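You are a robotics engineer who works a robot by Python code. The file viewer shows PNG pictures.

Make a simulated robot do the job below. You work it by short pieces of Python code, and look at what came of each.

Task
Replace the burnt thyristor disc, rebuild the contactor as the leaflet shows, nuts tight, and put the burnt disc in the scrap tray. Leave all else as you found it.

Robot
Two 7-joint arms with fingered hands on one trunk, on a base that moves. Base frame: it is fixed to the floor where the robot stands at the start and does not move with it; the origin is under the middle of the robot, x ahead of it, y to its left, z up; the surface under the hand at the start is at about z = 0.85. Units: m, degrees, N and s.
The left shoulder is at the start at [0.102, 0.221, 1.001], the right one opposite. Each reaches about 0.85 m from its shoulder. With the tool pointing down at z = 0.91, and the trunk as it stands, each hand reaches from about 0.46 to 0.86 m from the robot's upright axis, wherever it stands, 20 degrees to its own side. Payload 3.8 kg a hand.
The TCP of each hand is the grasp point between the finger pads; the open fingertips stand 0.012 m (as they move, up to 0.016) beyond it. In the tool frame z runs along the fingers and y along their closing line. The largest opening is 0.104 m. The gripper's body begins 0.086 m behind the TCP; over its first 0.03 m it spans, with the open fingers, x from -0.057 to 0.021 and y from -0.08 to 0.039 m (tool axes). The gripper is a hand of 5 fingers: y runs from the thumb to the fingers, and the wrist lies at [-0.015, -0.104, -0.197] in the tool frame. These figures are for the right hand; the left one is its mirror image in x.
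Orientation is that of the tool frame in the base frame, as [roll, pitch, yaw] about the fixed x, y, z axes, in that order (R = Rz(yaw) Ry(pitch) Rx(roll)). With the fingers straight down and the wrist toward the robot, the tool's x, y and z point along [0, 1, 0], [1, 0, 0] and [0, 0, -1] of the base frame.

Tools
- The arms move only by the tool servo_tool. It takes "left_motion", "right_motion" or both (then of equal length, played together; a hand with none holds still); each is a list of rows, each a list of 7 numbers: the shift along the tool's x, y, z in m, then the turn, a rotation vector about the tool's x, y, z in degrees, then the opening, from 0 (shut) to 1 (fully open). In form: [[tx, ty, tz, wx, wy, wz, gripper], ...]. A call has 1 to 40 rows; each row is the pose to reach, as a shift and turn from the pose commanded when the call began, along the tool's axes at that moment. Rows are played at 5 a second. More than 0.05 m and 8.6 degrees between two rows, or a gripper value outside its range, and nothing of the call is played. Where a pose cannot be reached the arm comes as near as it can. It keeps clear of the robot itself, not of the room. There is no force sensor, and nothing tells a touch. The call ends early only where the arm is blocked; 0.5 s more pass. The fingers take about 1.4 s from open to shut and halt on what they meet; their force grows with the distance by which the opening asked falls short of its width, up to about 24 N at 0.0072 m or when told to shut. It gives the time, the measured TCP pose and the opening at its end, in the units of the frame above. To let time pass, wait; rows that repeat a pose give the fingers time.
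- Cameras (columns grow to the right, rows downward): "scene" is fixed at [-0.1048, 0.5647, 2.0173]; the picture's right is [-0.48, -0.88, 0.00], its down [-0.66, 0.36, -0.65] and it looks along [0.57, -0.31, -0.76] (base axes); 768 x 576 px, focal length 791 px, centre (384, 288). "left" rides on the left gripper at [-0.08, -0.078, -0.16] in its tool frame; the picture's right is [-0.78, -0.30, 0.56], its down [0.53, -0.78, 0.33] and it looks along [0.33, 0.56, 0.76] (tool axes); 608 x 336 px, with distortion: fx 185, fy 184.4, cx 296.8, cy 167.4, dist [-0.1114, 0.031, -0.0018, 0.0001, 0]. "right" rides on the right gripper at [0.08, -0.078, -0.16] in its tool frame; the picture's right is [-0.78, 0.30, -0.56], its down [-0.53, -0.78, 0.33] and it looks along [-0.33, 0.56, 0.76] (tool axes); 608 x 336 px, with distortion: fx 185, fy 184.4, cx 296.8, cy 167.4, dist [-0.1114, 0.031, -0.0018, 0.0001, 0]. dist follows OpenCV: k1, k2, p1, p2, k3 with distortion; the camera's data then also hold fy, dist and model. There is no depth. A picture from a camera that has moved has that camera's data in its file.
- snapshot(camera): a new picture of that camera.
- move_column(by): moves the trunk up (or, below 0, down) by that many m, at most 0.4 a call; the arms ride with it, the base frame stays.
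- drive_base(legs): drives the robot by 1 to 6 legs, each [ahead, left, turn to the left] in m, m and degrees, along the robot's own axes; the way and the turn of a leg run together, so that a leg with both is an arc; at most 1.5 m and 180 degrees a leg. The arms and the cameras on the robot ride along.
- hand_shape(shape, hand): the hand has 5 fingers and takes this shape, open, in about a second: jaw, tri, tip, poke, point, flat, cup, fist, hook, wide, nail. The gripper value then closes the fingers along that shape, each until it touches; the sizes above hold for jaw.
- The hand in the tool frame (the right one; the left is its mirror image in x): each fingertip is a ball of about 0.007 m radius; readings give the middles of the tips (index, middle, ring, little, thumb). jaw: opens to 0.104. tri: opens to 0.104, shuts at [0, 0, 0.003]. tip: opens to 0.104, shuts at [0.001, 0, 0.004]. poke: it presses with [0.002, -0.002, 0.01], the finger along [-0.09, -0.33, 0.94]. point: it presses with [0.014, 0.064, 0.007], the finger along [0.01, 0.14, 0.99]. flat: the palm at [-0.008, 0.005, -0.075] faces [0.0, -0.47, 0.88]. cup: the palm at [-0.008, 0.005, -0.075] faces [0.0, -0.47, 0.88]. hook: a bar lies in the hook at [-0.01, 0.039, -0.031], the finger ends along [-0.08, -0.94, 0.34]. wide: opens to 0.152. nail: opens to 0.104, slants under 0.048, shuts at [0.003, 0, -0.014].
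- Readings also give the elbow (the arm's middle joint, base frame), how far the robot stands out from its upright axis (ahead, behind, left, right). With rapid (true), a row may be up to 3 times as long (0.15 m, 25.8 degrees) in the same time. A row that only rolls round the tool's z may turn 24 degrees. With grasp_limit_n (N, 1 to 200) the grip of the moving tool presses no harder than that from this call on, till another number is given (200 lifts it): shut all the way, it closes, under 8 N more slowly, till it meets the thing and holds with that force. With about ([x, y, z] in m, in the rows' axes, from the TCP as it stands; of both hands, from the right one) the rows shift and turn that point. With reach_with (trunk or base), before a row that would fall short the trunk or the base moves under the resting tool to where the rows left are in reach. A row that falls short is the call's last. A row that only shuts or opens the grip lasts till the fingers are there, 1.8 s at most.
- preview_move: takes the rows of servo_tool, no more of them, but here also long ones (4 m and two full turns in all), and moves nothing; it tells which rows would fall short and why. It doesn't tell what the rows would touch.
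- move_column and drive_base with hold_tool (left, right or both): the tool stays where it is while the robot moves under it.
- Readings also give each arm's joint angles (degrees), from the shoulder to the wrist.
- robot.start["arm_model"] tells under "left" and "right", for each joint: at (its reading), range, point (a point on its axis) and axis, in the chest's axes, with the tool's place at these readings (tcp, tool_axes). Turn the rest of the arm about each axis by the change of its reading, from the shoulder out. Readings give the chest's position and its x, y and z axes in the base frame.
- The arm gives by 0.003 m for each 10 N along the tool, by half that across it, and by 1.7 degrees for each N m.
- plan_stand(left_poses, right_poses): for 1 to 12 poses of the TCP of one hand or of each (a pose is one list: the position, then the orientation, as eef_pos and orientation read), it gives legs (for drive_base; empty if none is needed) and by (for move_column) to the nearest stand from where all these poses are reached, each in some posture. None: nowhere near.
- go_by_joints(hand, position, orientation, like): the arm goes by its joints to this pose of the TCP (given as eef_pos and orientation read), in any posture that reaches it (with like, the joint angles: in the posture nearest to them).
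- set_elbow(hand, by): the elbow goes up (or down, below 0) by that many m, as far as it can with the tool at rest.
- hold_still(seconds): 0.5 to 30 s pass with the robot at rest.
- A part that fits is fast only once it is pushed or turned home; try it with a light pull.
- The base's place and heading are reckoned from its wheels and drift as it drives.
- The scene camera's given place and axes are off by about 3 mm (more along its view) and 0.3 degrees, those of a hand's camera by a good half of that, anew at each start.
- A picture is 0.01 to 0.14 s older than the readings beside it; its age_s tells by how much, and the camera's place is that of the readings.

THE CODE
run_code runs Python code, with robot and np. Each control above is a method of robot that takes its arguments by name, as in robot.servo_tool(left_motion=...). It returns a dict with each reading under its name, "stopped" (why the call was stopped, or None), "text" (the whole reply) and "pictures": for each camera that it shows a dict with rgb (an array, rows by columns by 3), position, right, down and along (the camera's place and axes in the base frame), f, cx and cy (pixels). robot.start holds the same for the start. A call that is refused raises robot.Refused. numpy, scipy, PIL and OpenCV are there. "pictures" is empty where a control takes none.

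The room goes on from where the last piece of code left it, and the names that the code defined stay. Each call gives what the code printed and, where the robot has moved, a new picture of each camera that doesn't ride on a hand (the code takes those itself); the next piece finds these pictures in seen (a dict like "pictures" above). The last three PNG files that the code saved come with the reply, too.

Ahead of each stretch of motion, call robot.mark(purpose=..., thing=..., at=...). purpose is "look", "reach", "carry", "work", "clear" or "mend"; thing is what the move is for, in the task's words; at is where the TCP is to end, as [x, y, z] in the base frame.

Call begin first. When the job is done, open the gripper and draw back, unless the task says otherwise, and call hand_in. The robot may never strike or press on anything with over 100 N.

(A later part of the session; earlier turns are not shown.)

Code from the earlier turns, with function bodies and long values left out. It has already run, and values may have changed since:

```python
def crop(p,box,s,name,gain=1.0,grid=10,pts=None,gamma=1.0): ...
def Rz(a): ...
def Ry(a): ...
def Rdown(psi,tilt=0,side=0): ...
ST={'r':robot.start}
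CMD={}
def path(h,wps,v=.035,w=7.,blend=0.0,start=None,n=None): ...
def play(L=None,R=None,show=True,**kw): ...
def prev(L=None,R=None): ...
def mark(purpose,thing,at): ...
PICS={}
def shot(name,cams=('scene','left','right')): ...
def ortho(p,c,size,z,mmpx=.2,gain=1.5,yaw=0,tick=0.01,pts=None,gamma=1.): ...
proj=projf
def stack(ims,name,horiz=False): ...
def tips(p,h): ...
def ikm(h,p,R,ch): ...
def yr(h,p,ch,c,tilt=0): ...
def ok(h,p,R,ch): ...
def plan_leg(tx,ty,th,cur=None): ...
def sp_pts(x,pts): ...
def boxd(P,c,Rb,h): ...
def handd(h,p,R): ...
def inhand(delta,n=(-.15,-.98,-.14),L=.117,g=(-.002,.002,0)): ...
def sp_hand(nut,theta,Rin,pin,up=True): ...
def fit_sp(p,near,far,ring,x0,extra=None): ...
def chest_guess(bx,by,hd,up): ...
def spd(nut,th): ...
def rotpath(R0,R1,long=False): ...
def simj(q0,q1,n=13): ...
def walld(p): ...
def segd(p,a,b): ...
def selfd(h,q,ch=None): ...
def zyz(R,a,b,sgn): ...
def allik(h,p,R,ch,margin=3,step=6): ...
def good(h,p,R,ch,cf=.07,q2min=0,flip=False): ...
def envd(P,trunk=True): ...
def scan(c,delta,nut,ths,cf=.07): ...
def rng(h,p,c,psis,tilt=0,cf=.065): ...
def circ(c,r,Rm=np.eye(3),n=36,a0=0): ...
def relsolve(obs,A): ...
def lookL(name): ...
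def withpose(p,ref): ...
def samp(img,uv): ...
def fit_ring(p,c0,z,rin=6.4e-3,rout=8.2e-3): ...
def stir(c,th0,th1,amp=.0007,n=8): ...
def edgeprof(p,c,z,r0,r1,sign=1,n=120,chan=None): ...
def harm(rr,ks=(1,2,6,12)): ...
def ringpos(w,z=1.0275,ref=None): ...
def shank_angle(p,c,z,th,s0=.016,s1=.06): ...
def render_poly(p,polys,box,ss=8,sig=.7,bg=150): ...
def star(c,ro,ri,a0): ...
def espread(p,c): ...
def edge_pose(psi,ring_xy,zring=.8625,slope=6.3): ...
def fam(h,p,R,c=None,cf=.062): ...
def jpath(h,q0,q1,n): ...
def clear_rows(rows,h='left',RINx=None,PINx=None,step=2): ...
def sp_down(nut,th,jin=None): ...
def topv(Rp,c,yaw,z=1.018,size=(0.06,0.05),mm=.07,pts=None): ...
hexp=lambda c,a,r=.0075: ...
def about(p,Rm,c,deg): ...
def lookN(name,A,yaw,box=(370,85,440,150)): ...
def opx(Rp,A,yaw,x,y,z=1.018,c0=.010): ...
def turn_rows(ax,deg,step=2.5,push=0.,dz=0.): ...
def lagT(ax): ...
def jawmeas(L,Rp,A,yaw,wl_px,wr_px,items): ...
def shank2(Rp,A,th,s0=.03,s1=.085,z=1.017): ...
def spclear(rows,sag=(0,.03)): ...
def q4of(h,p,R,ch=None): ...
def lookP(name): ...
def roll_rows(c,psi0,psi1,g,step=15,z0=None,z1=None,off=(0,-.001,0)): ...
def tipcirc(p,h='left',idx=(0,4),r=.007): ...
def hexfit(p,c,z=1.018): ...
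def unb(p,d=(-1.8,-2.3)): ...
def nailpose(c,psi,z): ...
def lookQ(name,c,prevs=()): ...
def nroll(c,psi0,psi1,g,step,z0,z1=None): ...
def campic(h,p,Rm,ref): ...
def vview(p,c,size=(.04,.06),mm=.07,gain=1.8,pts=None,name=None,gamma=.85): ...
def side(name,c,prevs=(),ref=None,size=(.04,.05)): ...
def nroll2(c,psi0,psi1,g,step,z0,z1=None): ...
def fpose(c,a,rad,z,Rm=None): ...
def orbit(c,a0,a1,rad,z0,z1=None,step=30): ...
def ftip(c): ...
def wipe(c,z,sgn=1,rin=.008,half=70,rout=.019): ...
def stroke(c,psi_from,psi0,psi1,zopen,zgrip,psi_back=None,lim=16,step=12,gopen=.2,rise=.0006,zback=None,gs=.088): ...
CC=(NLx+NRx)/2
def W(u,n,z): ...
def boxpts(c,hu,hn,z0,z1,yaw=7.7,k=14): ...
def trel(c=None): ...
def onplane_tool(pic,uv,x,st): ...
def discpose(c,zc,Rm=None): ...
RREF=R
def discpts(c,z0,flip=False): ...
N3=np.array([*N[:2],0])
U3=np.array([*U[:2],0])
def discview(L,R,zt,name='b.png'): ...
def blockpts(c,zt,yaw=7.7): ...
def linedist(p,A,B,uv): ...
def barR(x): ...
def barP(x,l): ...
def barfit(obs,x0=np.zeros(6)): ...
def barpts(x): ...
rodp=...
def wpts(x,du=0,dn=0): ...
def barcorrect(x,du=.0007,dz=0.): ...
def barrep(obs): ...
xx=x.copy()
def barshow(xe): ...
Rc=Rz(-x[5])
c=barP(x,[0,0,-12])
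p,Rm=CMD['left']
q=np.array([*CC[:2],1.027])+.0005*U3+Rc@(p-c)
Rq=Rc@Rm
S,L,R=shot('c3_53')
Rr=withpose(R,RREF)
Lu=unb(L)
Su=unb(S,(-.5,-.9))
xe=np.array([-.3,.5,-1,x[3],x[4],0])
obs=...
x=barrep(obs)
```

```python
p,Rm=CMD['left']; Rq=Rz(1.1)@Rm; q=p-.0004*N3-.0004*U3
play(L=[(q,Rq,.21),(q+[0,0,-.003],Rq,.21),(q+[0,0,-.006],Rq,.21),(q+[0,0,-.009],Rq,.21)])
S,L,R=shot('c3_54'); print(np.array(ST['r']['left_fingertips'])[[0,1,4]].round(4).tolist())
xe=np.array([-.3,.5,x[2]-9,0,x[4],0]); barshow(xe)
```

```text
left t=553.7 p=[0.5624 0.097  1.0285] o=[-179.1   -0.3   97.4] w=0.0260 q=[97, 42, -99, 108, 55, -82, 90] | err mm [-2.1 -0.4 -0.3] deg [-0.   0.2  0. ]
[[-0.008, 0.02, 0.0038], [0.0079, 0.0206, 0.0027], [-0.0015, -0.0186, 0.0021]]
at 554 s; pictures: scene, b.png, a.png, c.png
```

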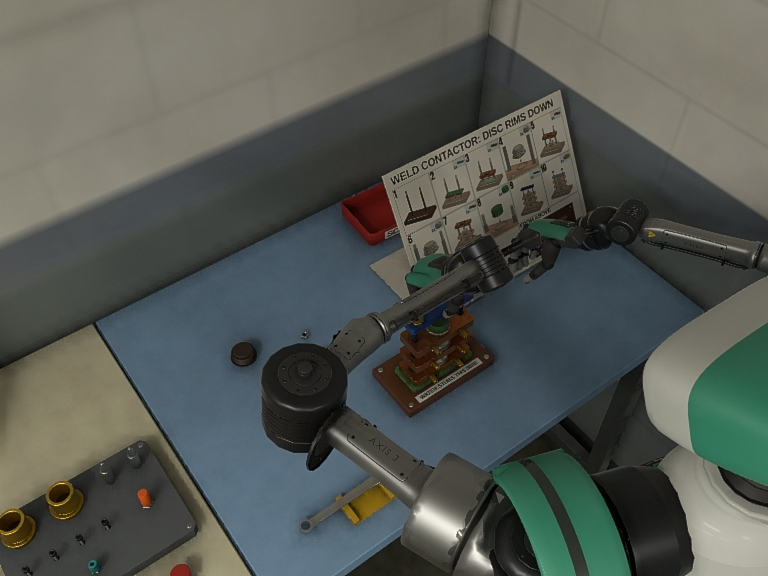

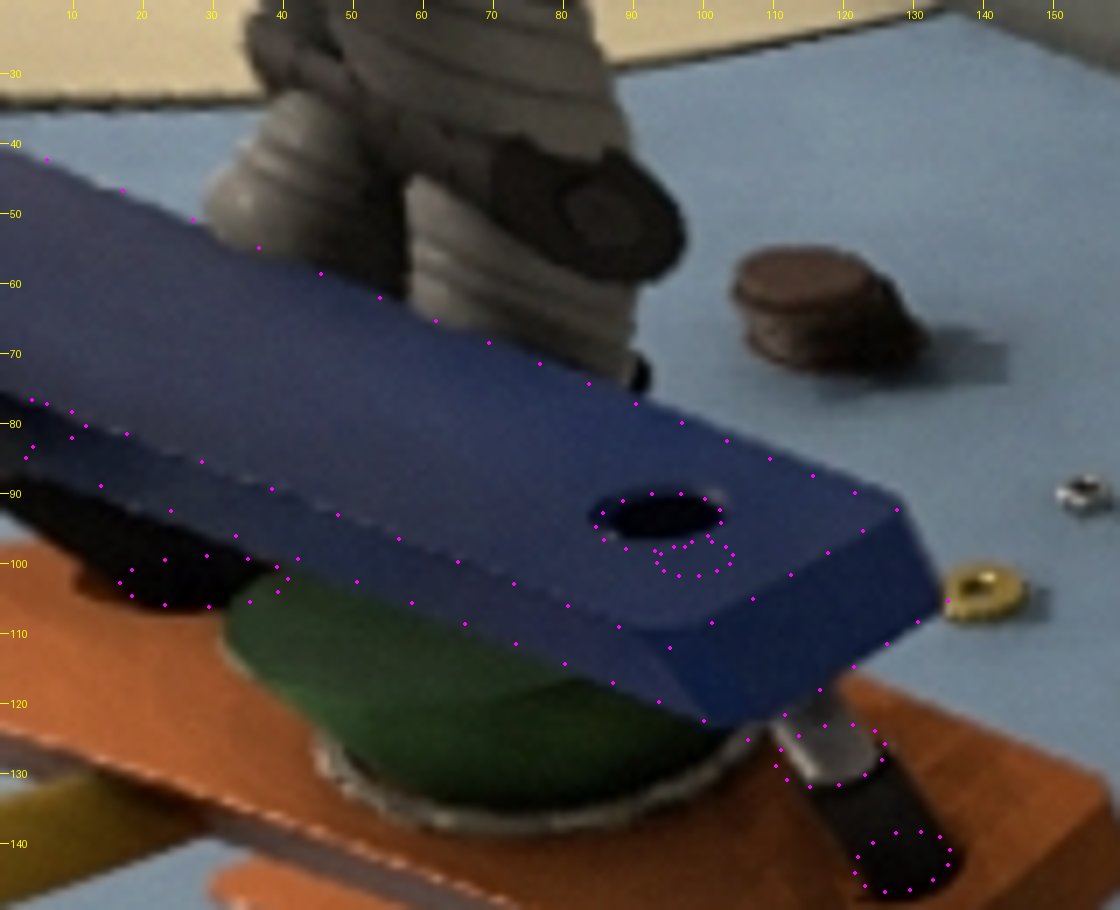

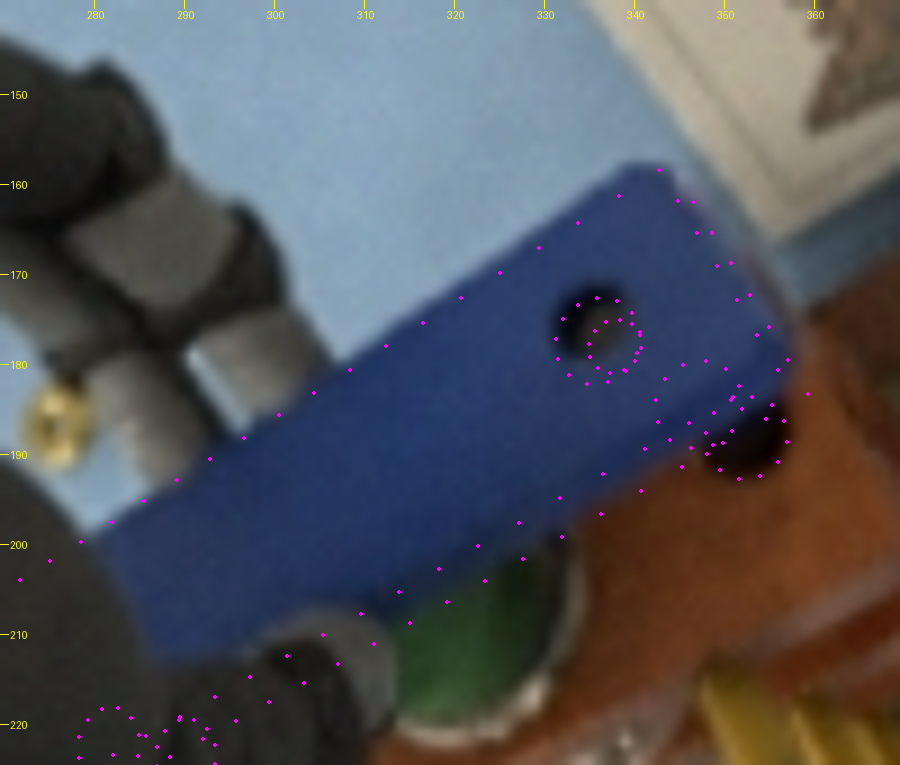

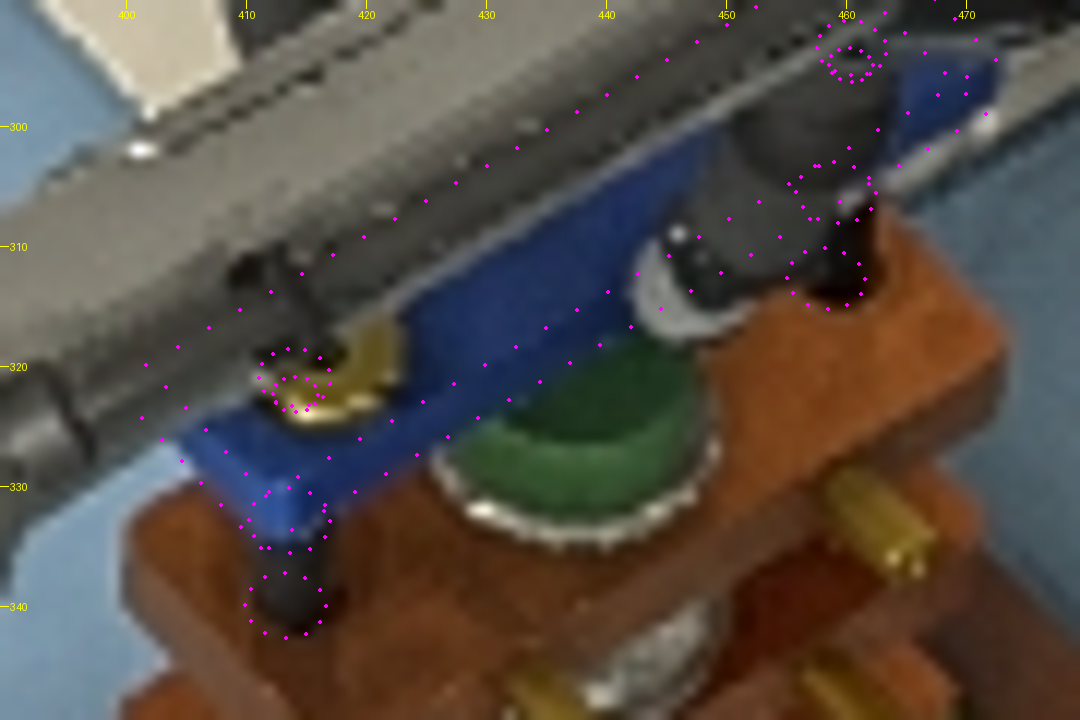

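```python
p,Rq=CMD['left']; q=p+.0013*U3
play(L=[(q+[0,0,-.002],Rq,.21),(q+[0,0,-.004],Rq,.21),(q+[0,0,-.006],Rq,.21),(q+[0,0,-.008],Rq,.21)])
S0=S; S,L,R=shot('c3_55'); print(np.array(ST['r']['left_fingertips'])[[0,1,4]].round(4).tolist())
stack([crop(S0,(400,308,432,340),20,None,gain=1.8,grid=5),crop(S,(400,308,432,340),20,None,gain=1.8,grid=5)],'c.png',True)
crop(R,(0,10,160,150),7,'b.png',gain=1.8)
```

```text
left t=555.2 p=[0.5639 0.0986 1.0228] o=[-179.    -0.2   97.4] w=0.0259 q=[97, 42, -100, 108, 55, -81, 90] | err mm [-0.4 -0.1  2. ] deg [-0.1  0.3  0. ]
[[-0.008, 0.02, 0.0038], [0.0084, 0.0197, 0.0034], [-0.0015, -0.0186, 0.0021]]
at 555 s; pictures: scene, c.png, b.png
```

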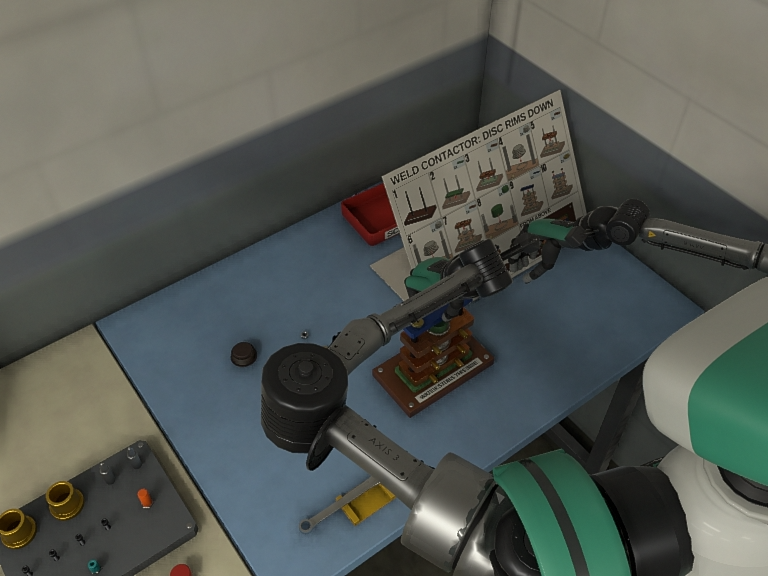

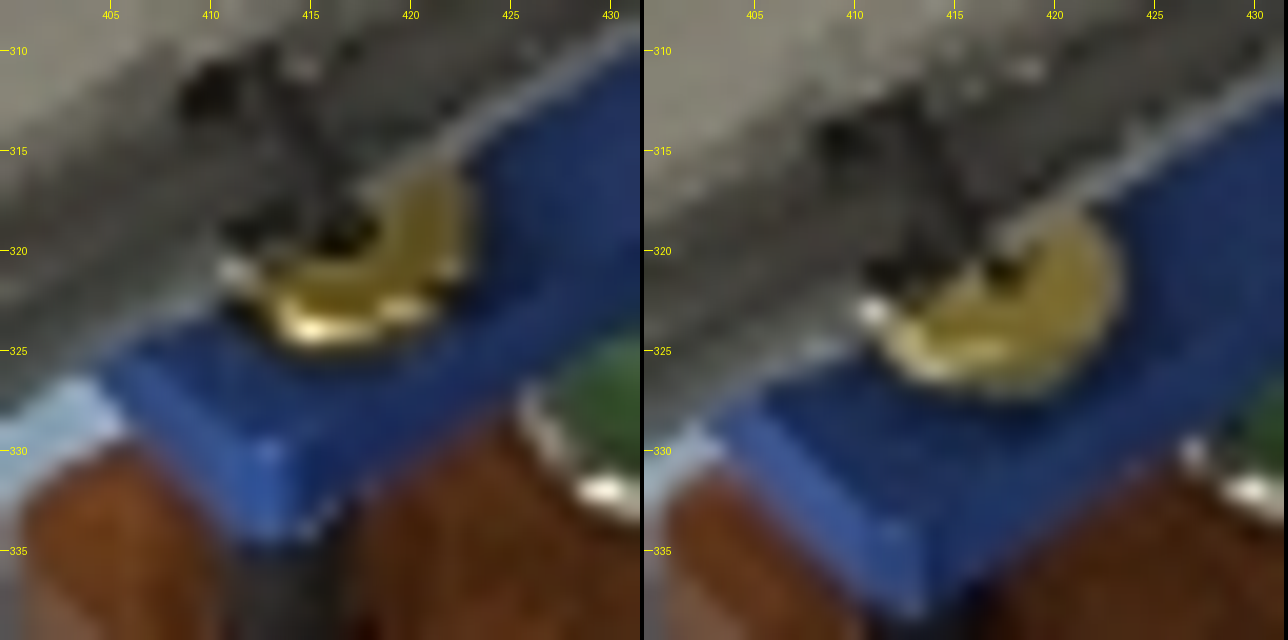

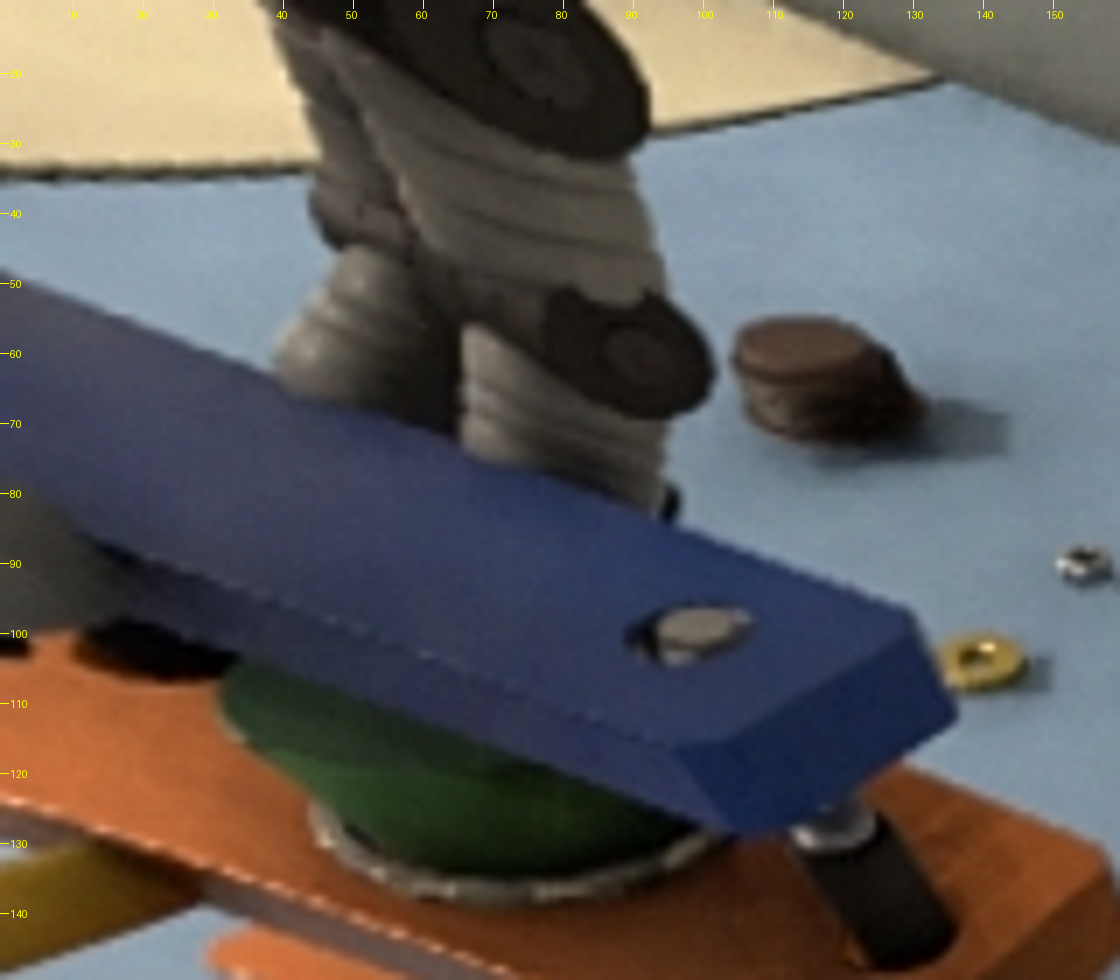

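```python
mark('mend','left washer on the clamp bar',CMD['left'][0])
p,Rq=CMD['left']; z0=p[2]; base=p-.002*U3
def walk(zlow,zhigh):
    a=base-.0017*U3+.0003*N3; b=base+.0019*U3-.0006*N3
    f=lambda v,z:(np.array([*v[:2],z]),Rq,.21)
    return [f(a,zlow),f(a,zlow),f(a,(zlow+zhigh)/2),f(a,zhigh),f(b,zhigh),f(b,zhigh)],[f(b,(zlow+zhigh)/2),f(b,zlow)]
up,dn=walk(z0+.0008,z0+.0075)
play(L=up)
S1,L,R=shot('c3_56')
stack([crop(s_,(400,308,432,340),14,None,gain=1.8,grid=5) for s_ in (S0,S,S1)],'c.png',True)
crop(R,(0,10,160,150),7,'b.png',gain=1.8)
```

```text
left t=556.9 p=[0.5618 0.098  1.0279] o=[-179.    -0.2   97.4] w=0.0253 q=[98, 42, -100, 108, 55, -82, 90] | err mm [-1.9 -0.5 -0.4] deg [-0.1  0.3  0. ]
at 557 s; pictures: scene, c.png, b.png
```

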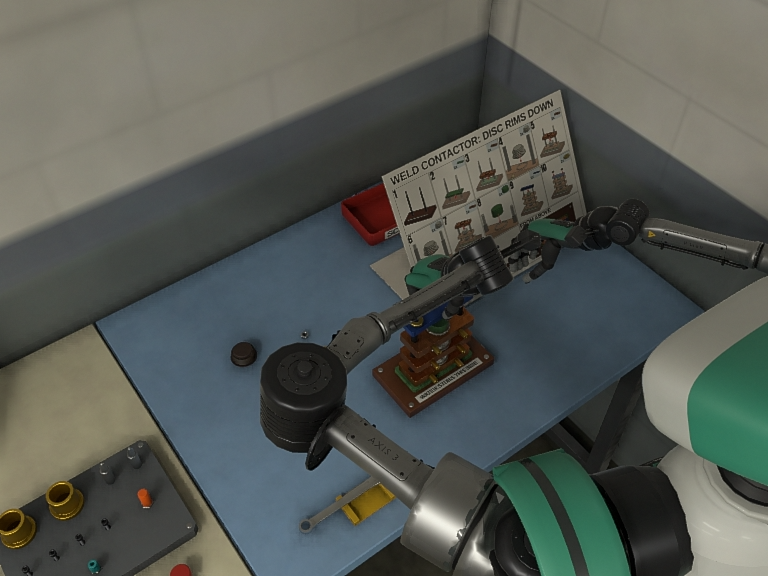

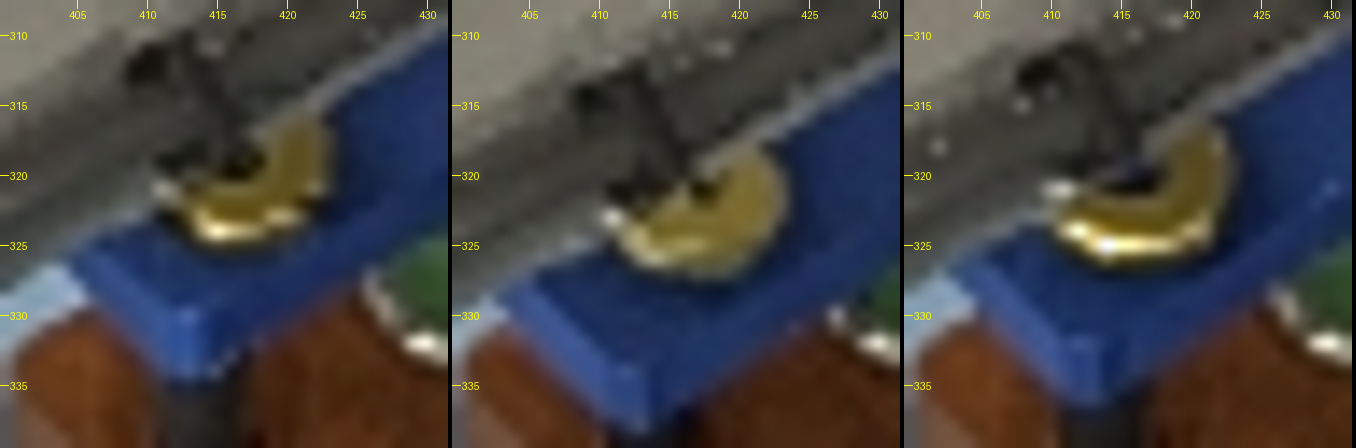

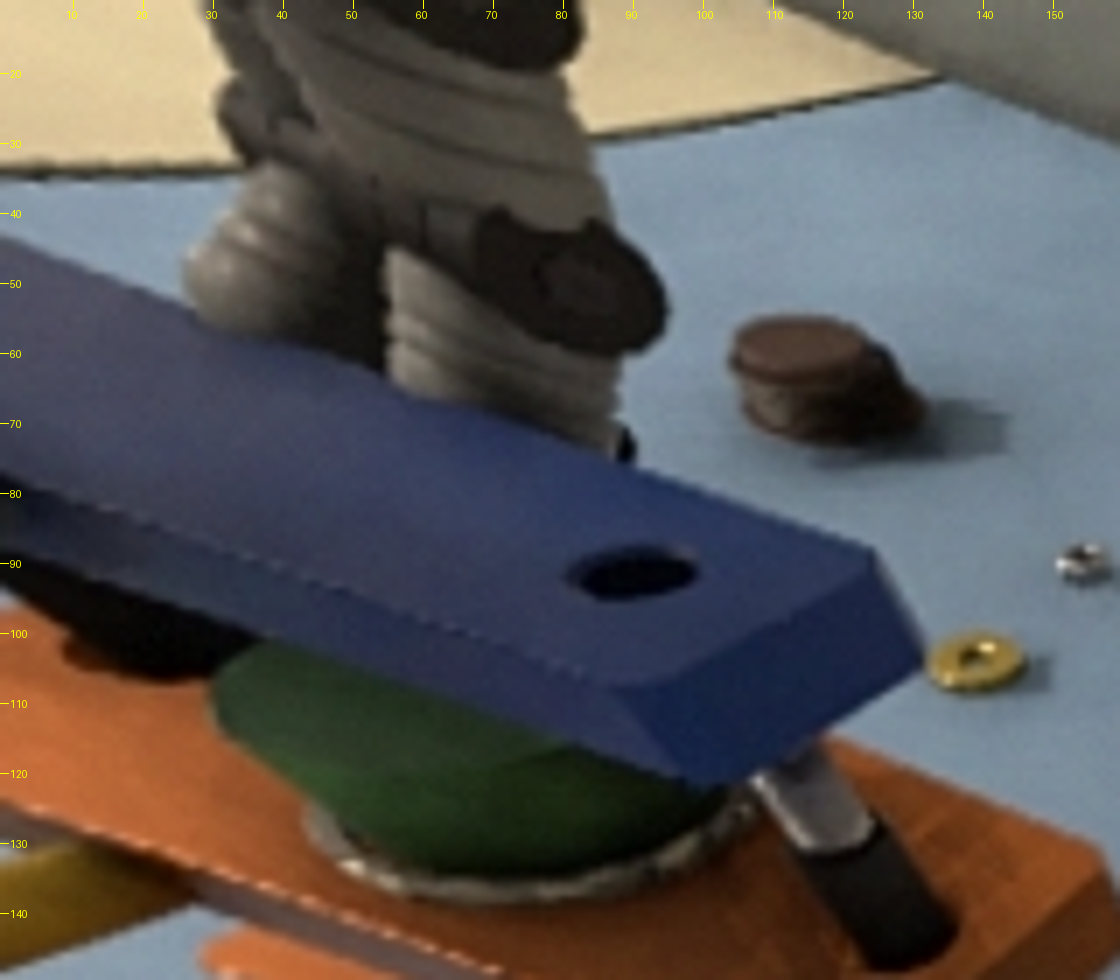

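```python
play(L=dn)
S2,L,R=shot('c3_57')
stack([crop(s_,(400,308,432,340),14,None,gain=1.8,grid=5) for s_ in (S,S1,S2)],'c.png',True)
crop(R,(0,10,160,150),7,'b.png',gain=1.8)
```

```text
left t=557.7 p=[0.5627 0.0989 1.0213] o=[-179.1   -0.2   97.4] w=0.0258 q=[97, 42, -100, 108, 54, -81, 90] | err mm [-1.   0.4 -0.3] deg [-0.1  0.2  0. ]
at 558 s; pictures: scene, c.png, b.png
```

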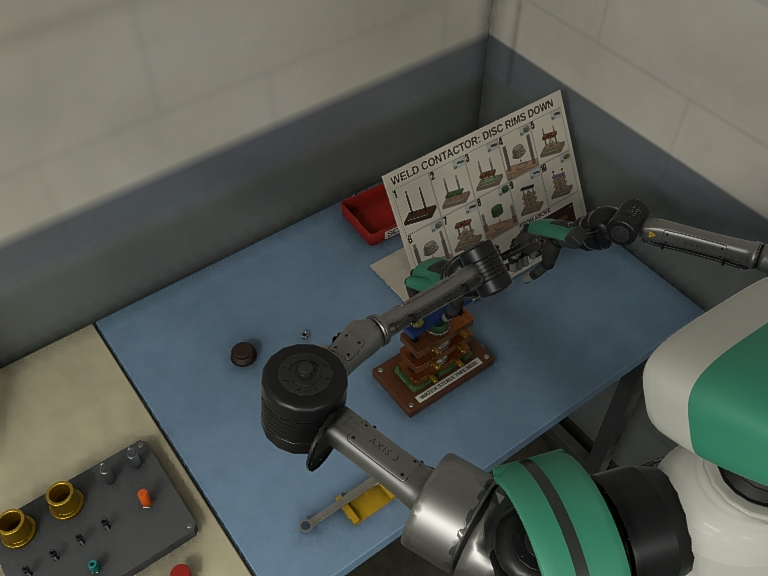

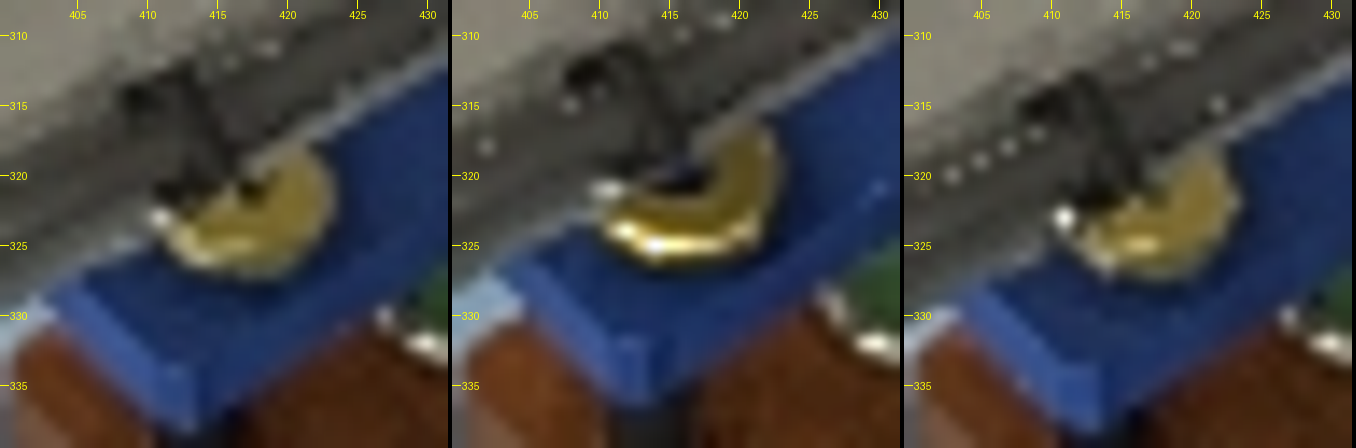

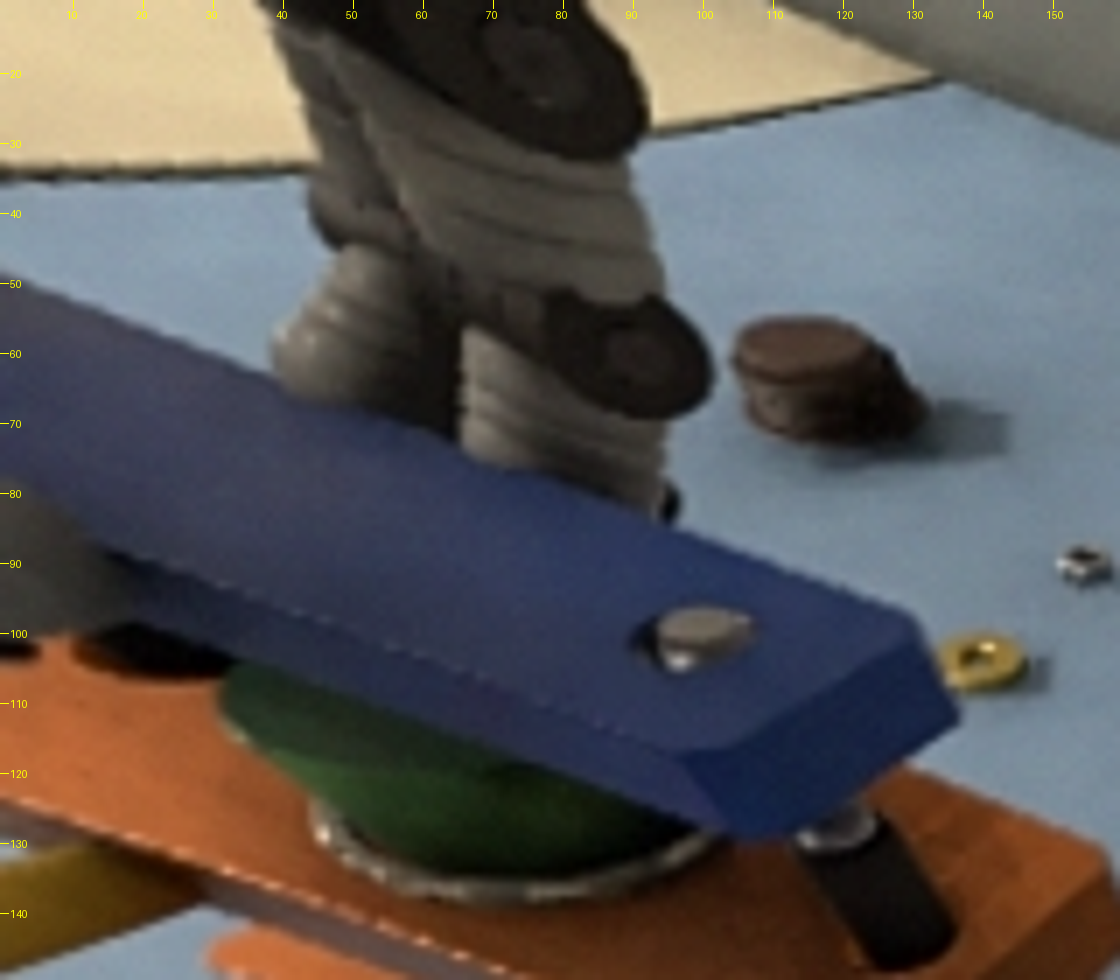

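```python
R2=R
zl=CMD['left'][0][2]; f=lambda v,z:(np.array([*v[:2],z]),Rq,.21)
a=base-.0035*U3
play(L=[f(base-.001*U3,zl),f(a,zl)])
S3,L,R=shot('c3_58'); print(np.array(ST['r']['left_fingertips'])[[0,1,4]].round(4).tolist())
stack([crop(s_,(400,308,432,340),18,None,gain=1.8,grid=5) for s_ in (S2,S3)],'c.png',True)
stack([crop(r_,(80,85,145,140),11,None,gain=1.8) for r_ in (R2,R)],'b.png',True)
```

```text
left t=558.4 p=[0.5643 0.0964 1.0193] o=[-178.9   -0.3   97.5] w=0.0259 q=[97, 42, -100, 108, 54, -81, 90] | err mm [-0.7  3.1 -2.3] deg [-0.1  0.4  0.1]
[[-0.008, 0.02, 0.0038], [0.0084, 0.0197, 0.0034], [-0.0001, -0.0166, 0.0021]]
at 558 s; pictures: scene, c.png, b.png
```

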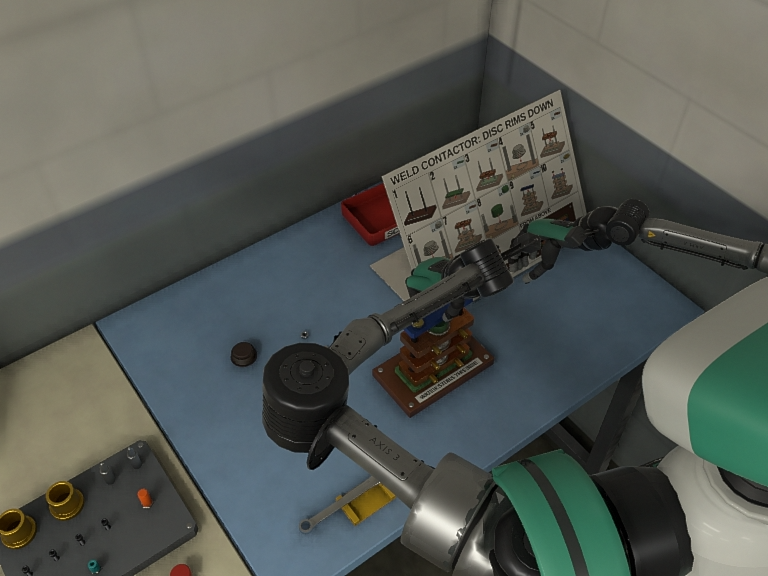

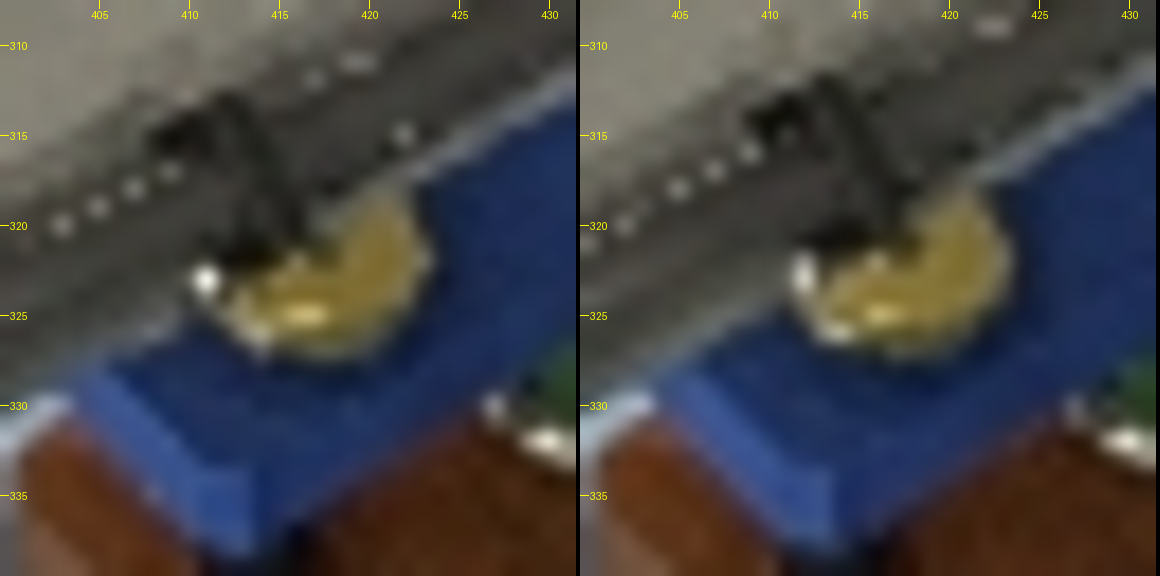

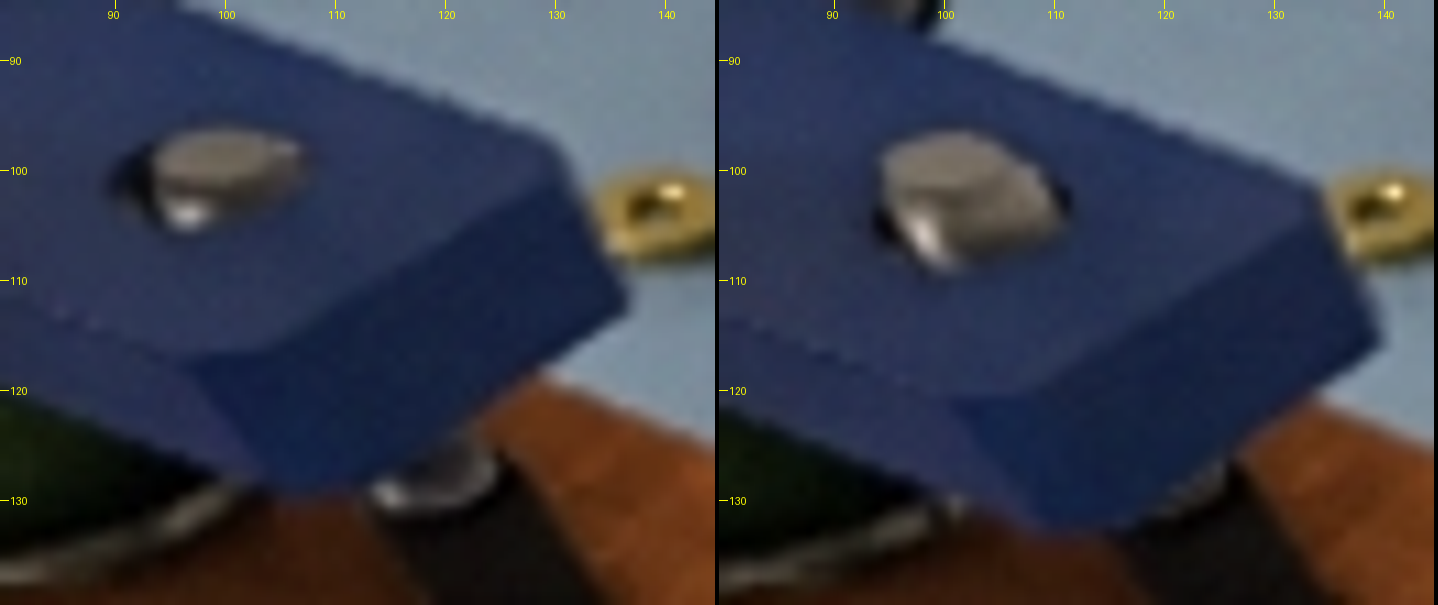

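```python
PB2=np.array([0.572,0.305,0.8615]); RB5=Rdown(95,0)
mark('mend','clamp bar',PB2)
play(L=[f(base,zl),f(base,zl+.004),f(base,zl+.009),f(base,zl+.015),f(base,zl+.022)],show=False)
rows=path('left',[(np.array([*base[:2],1.054]),Rq,.21,.012),(np.array([0.568,0.24,1.05]),Rdown(96,0),.21),(PB2+[0,-.005,.11],RB5,.21),(PB2+[0,0,.015],RB5,.21),(PB2+[0,0,.003],RB5,.21,.007)],v=.027,blend=.9)
t=prev(L=rows); print(t[:60])
play(L=rows)
S,L,R=shot('c3_59'); print(np.array(ST['r']['left_fingertips'])[[0,1,4]].round(4).tolist())
stack([crop(PICS['c3_48','l'],(280,140,360,225),8,None,gain=1.6),crop(L,(280,140,360,225),8,None,gain=1.6)],'a.png',True)
crop(S,(270,360,370,440),10,'c.png',gain=1.8)
```

```text
every row is in reach
left fingertips at the last pose, as n
left t=563.7 p=[0.5706 0.3045 0.8639] o=[-180.     0.    95.3] w=0.0255 q=[82, 70, -110, 107, 34, -49, 83] | err mm [-1.4 -0.5 -0.6] deg [-0.   0.   0.3]
[[-0.008, 0.02, 0.0038], [0.0095, 0.0194, 0.0028], [-0.001, -0.0179, 0.0021]]
at 564 s; pictures: scene, a.png, c.png
```

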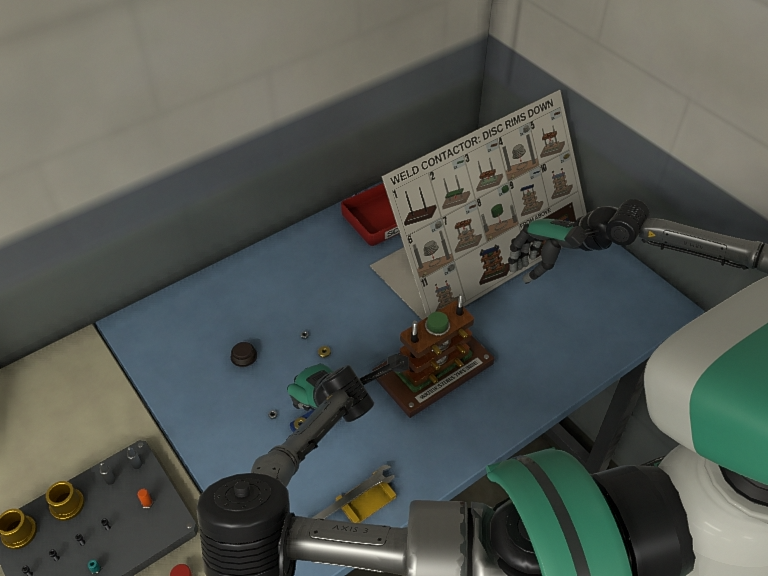

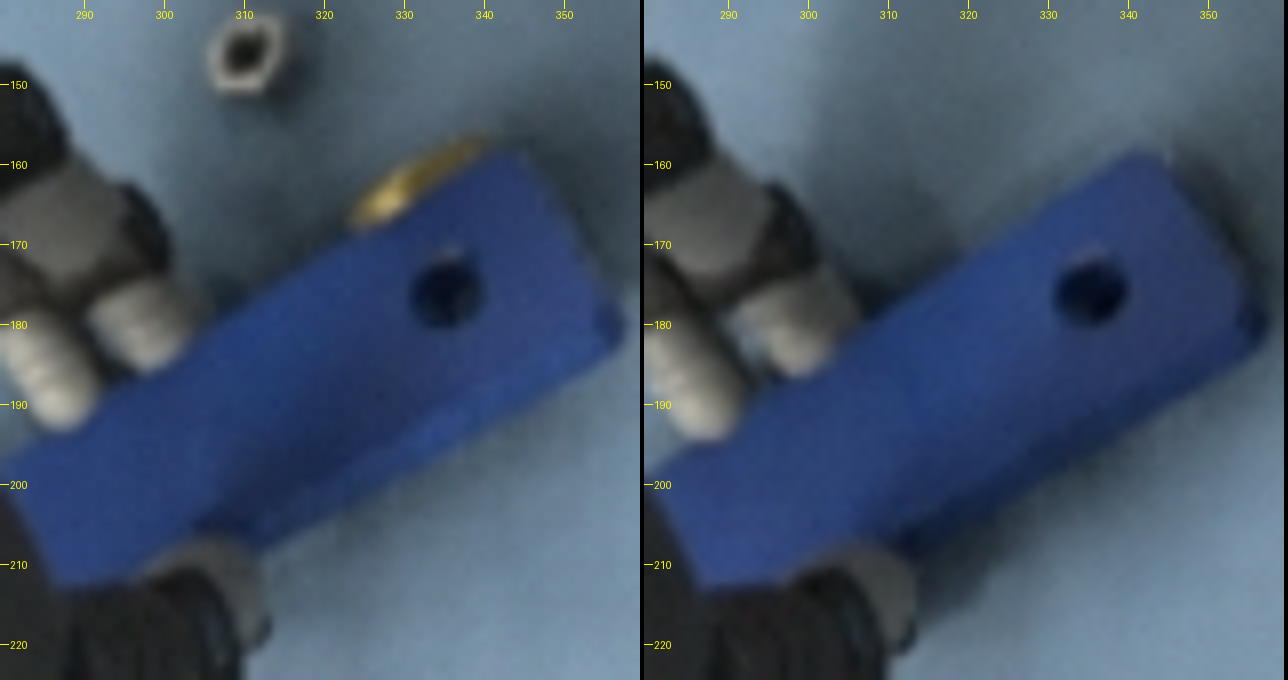

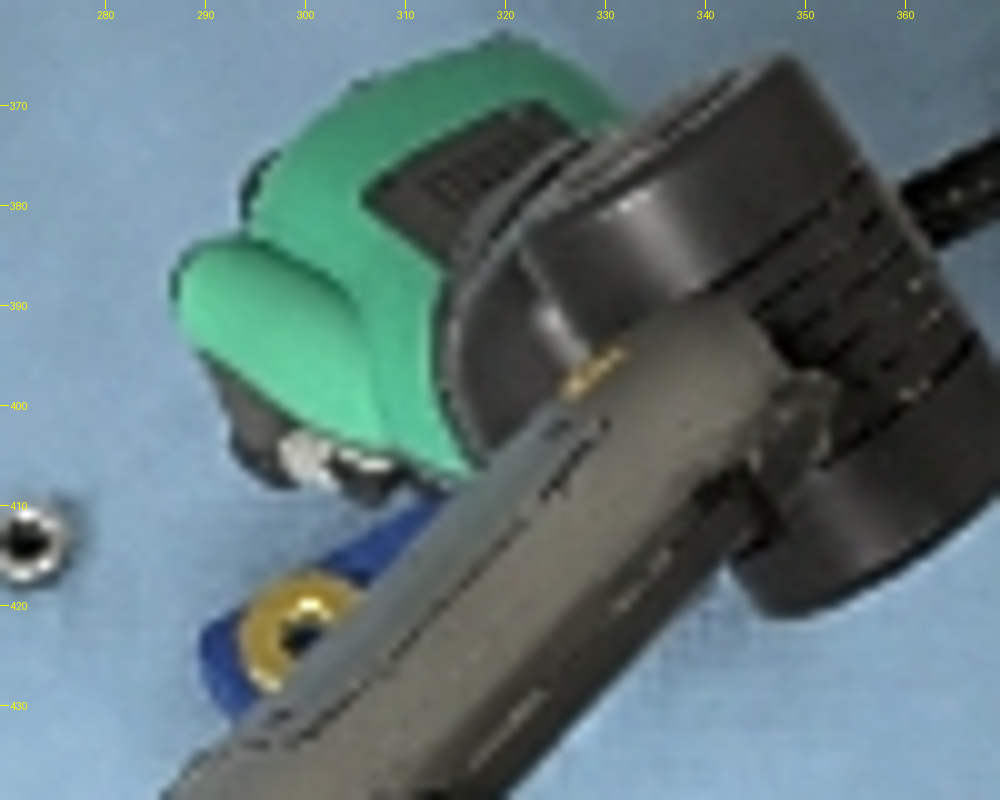

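```python
play(L=[(PB2+[0,0,.0002],RB5,.21),(PB2+[0,0,.0002],RB5,.45)],show=False)
AX=Rz(5)@[0,1,0]; AN=Rz(5)@[1,0,0]
w0=np.array([.5712,.3047,.8666])+.0445*AX
RI=Rdown(95,0,8); IT=np.array([-.0087,.031,.004])
def ipose(c): return np.array(c)-RI@IT
mark('mend','left washer on the clamp bar',ipose(w0))
play(L=path('left',[(PB2+[0,0,.03],RB5,.45,.015),(ipose(w0+[0,0,.022]),RI,.45),(ipose(w0+[0,0,.016]),RI,.45,.008)],v=.025,blend=.4))
S,L,R=shot('c3_60'); Lu=unb(L)
T=tips(L,'left'); print(T[[0,1,4]],(T[0]-w0)@Rz(5)*1e3)
stack([ortho(Lu,w0-.04*AX,(.07,.14),.8634,mmpx=.11,gain=1.5,yaw=5)],'b.png')
stack([ortho(Lu,w0,(.05,.05),.8666,mmpx=.07,gain=1.6,yaw=5,tick=.005),crop(L,(270,150,340,220),10,None,gain=1.6,pts=proj(Lu,tipcirc(L,idx=(0,1))))],'a.png',True)
```

```text
left t=567.4 p=[0.5341 0.3537 0.8873] o=[-179.9   -8.1   95.1] w=0.0474 q=[83, 79, -109, 116, 32, -57, 76] | err mm [-1.6 -0.7 -0.5] deg [0.1 0.1 0.1]
[[0.5653 0.348  0.8822]
 [0.563  0.3663 0.8844]
 [0.5034 0.352  0.8846]] [-2.0801 -0.8658 15.6028]
at 567 s; pictures: scene, b.png, a.png
```

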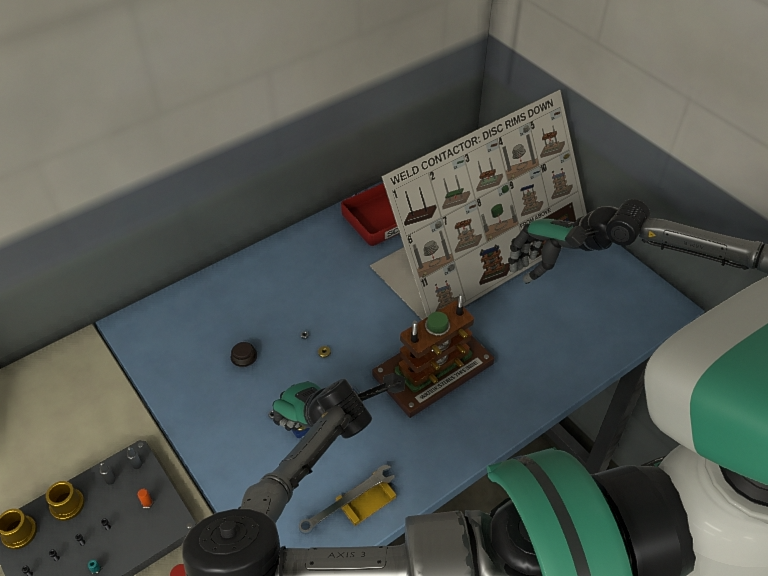

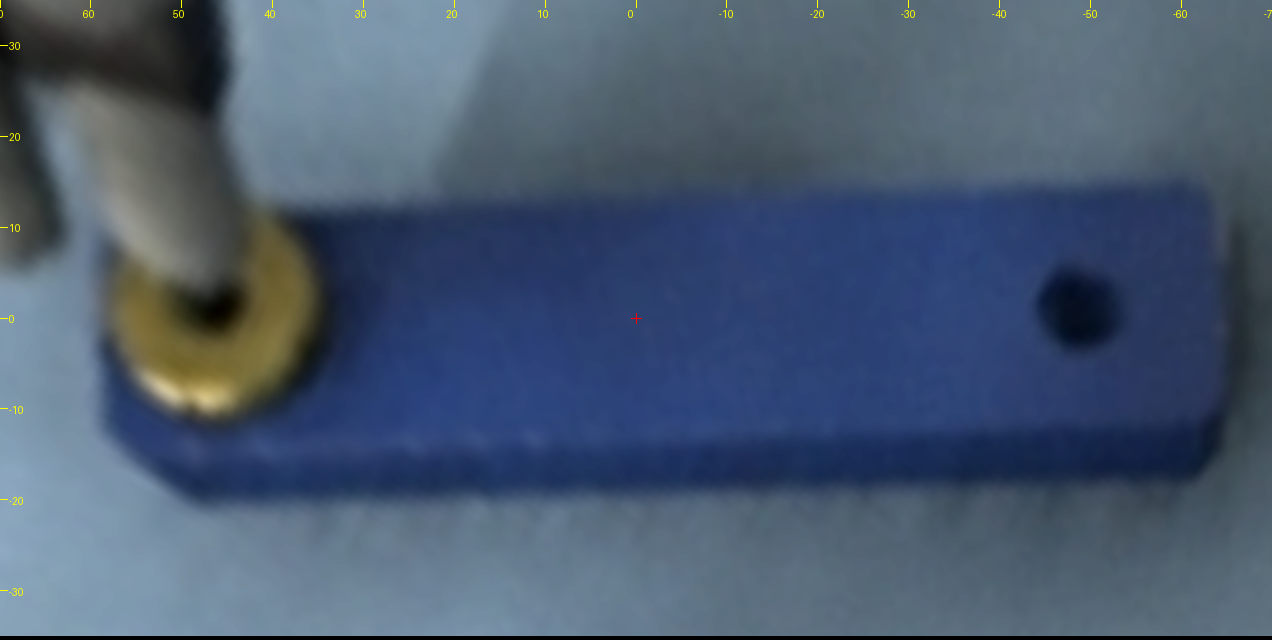

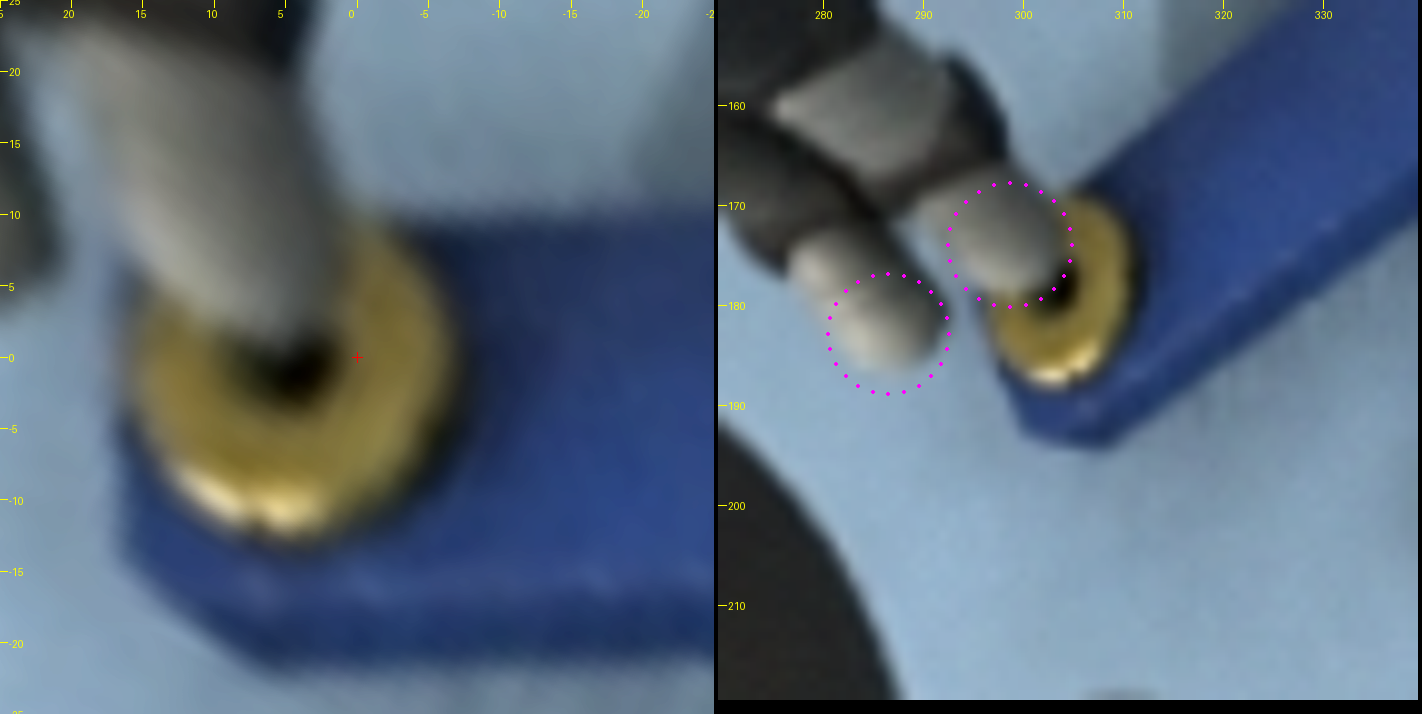

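```python
p=CMD['left'][0]+.0052*AX+.0003*AN
play(L=[(p+[0,0,-.004],RI,.45),(p+[0,0,-.008],RI,.45),(p+[0,0,-.011],RI,.45),(p+[0,0,-.012],RI,.45)])
S,L,R=shot('c3_61'); Lu=unb(L)
T=tips(L,'left'); print((T[0]-w0)@Rz(5)*1e3)
stack([ortho(Lu,w0,(.05,.05),.8666,mmpx=.07,gain=1.6,yaw=5,tick=.005),crop(L,(270,150,340,220),10,None,gain=1.6,pts=proj(Lu,tipcirc(L,idx=(0,1))))],'a.png',True)
```

```text
left t=568.7 p=[0.534  0.3586 0.8771] o=[179.9  -8.   94.9] w=0.0474 q=[81, 79, -110, 115, 31, -56, 77] | err mm [-1.6 -1.   1.3] deg [ 0.  -0.1 -0.1]
[-2.5675  4.347   5.1816]
at 569 s; pictures: scene, a.png
```

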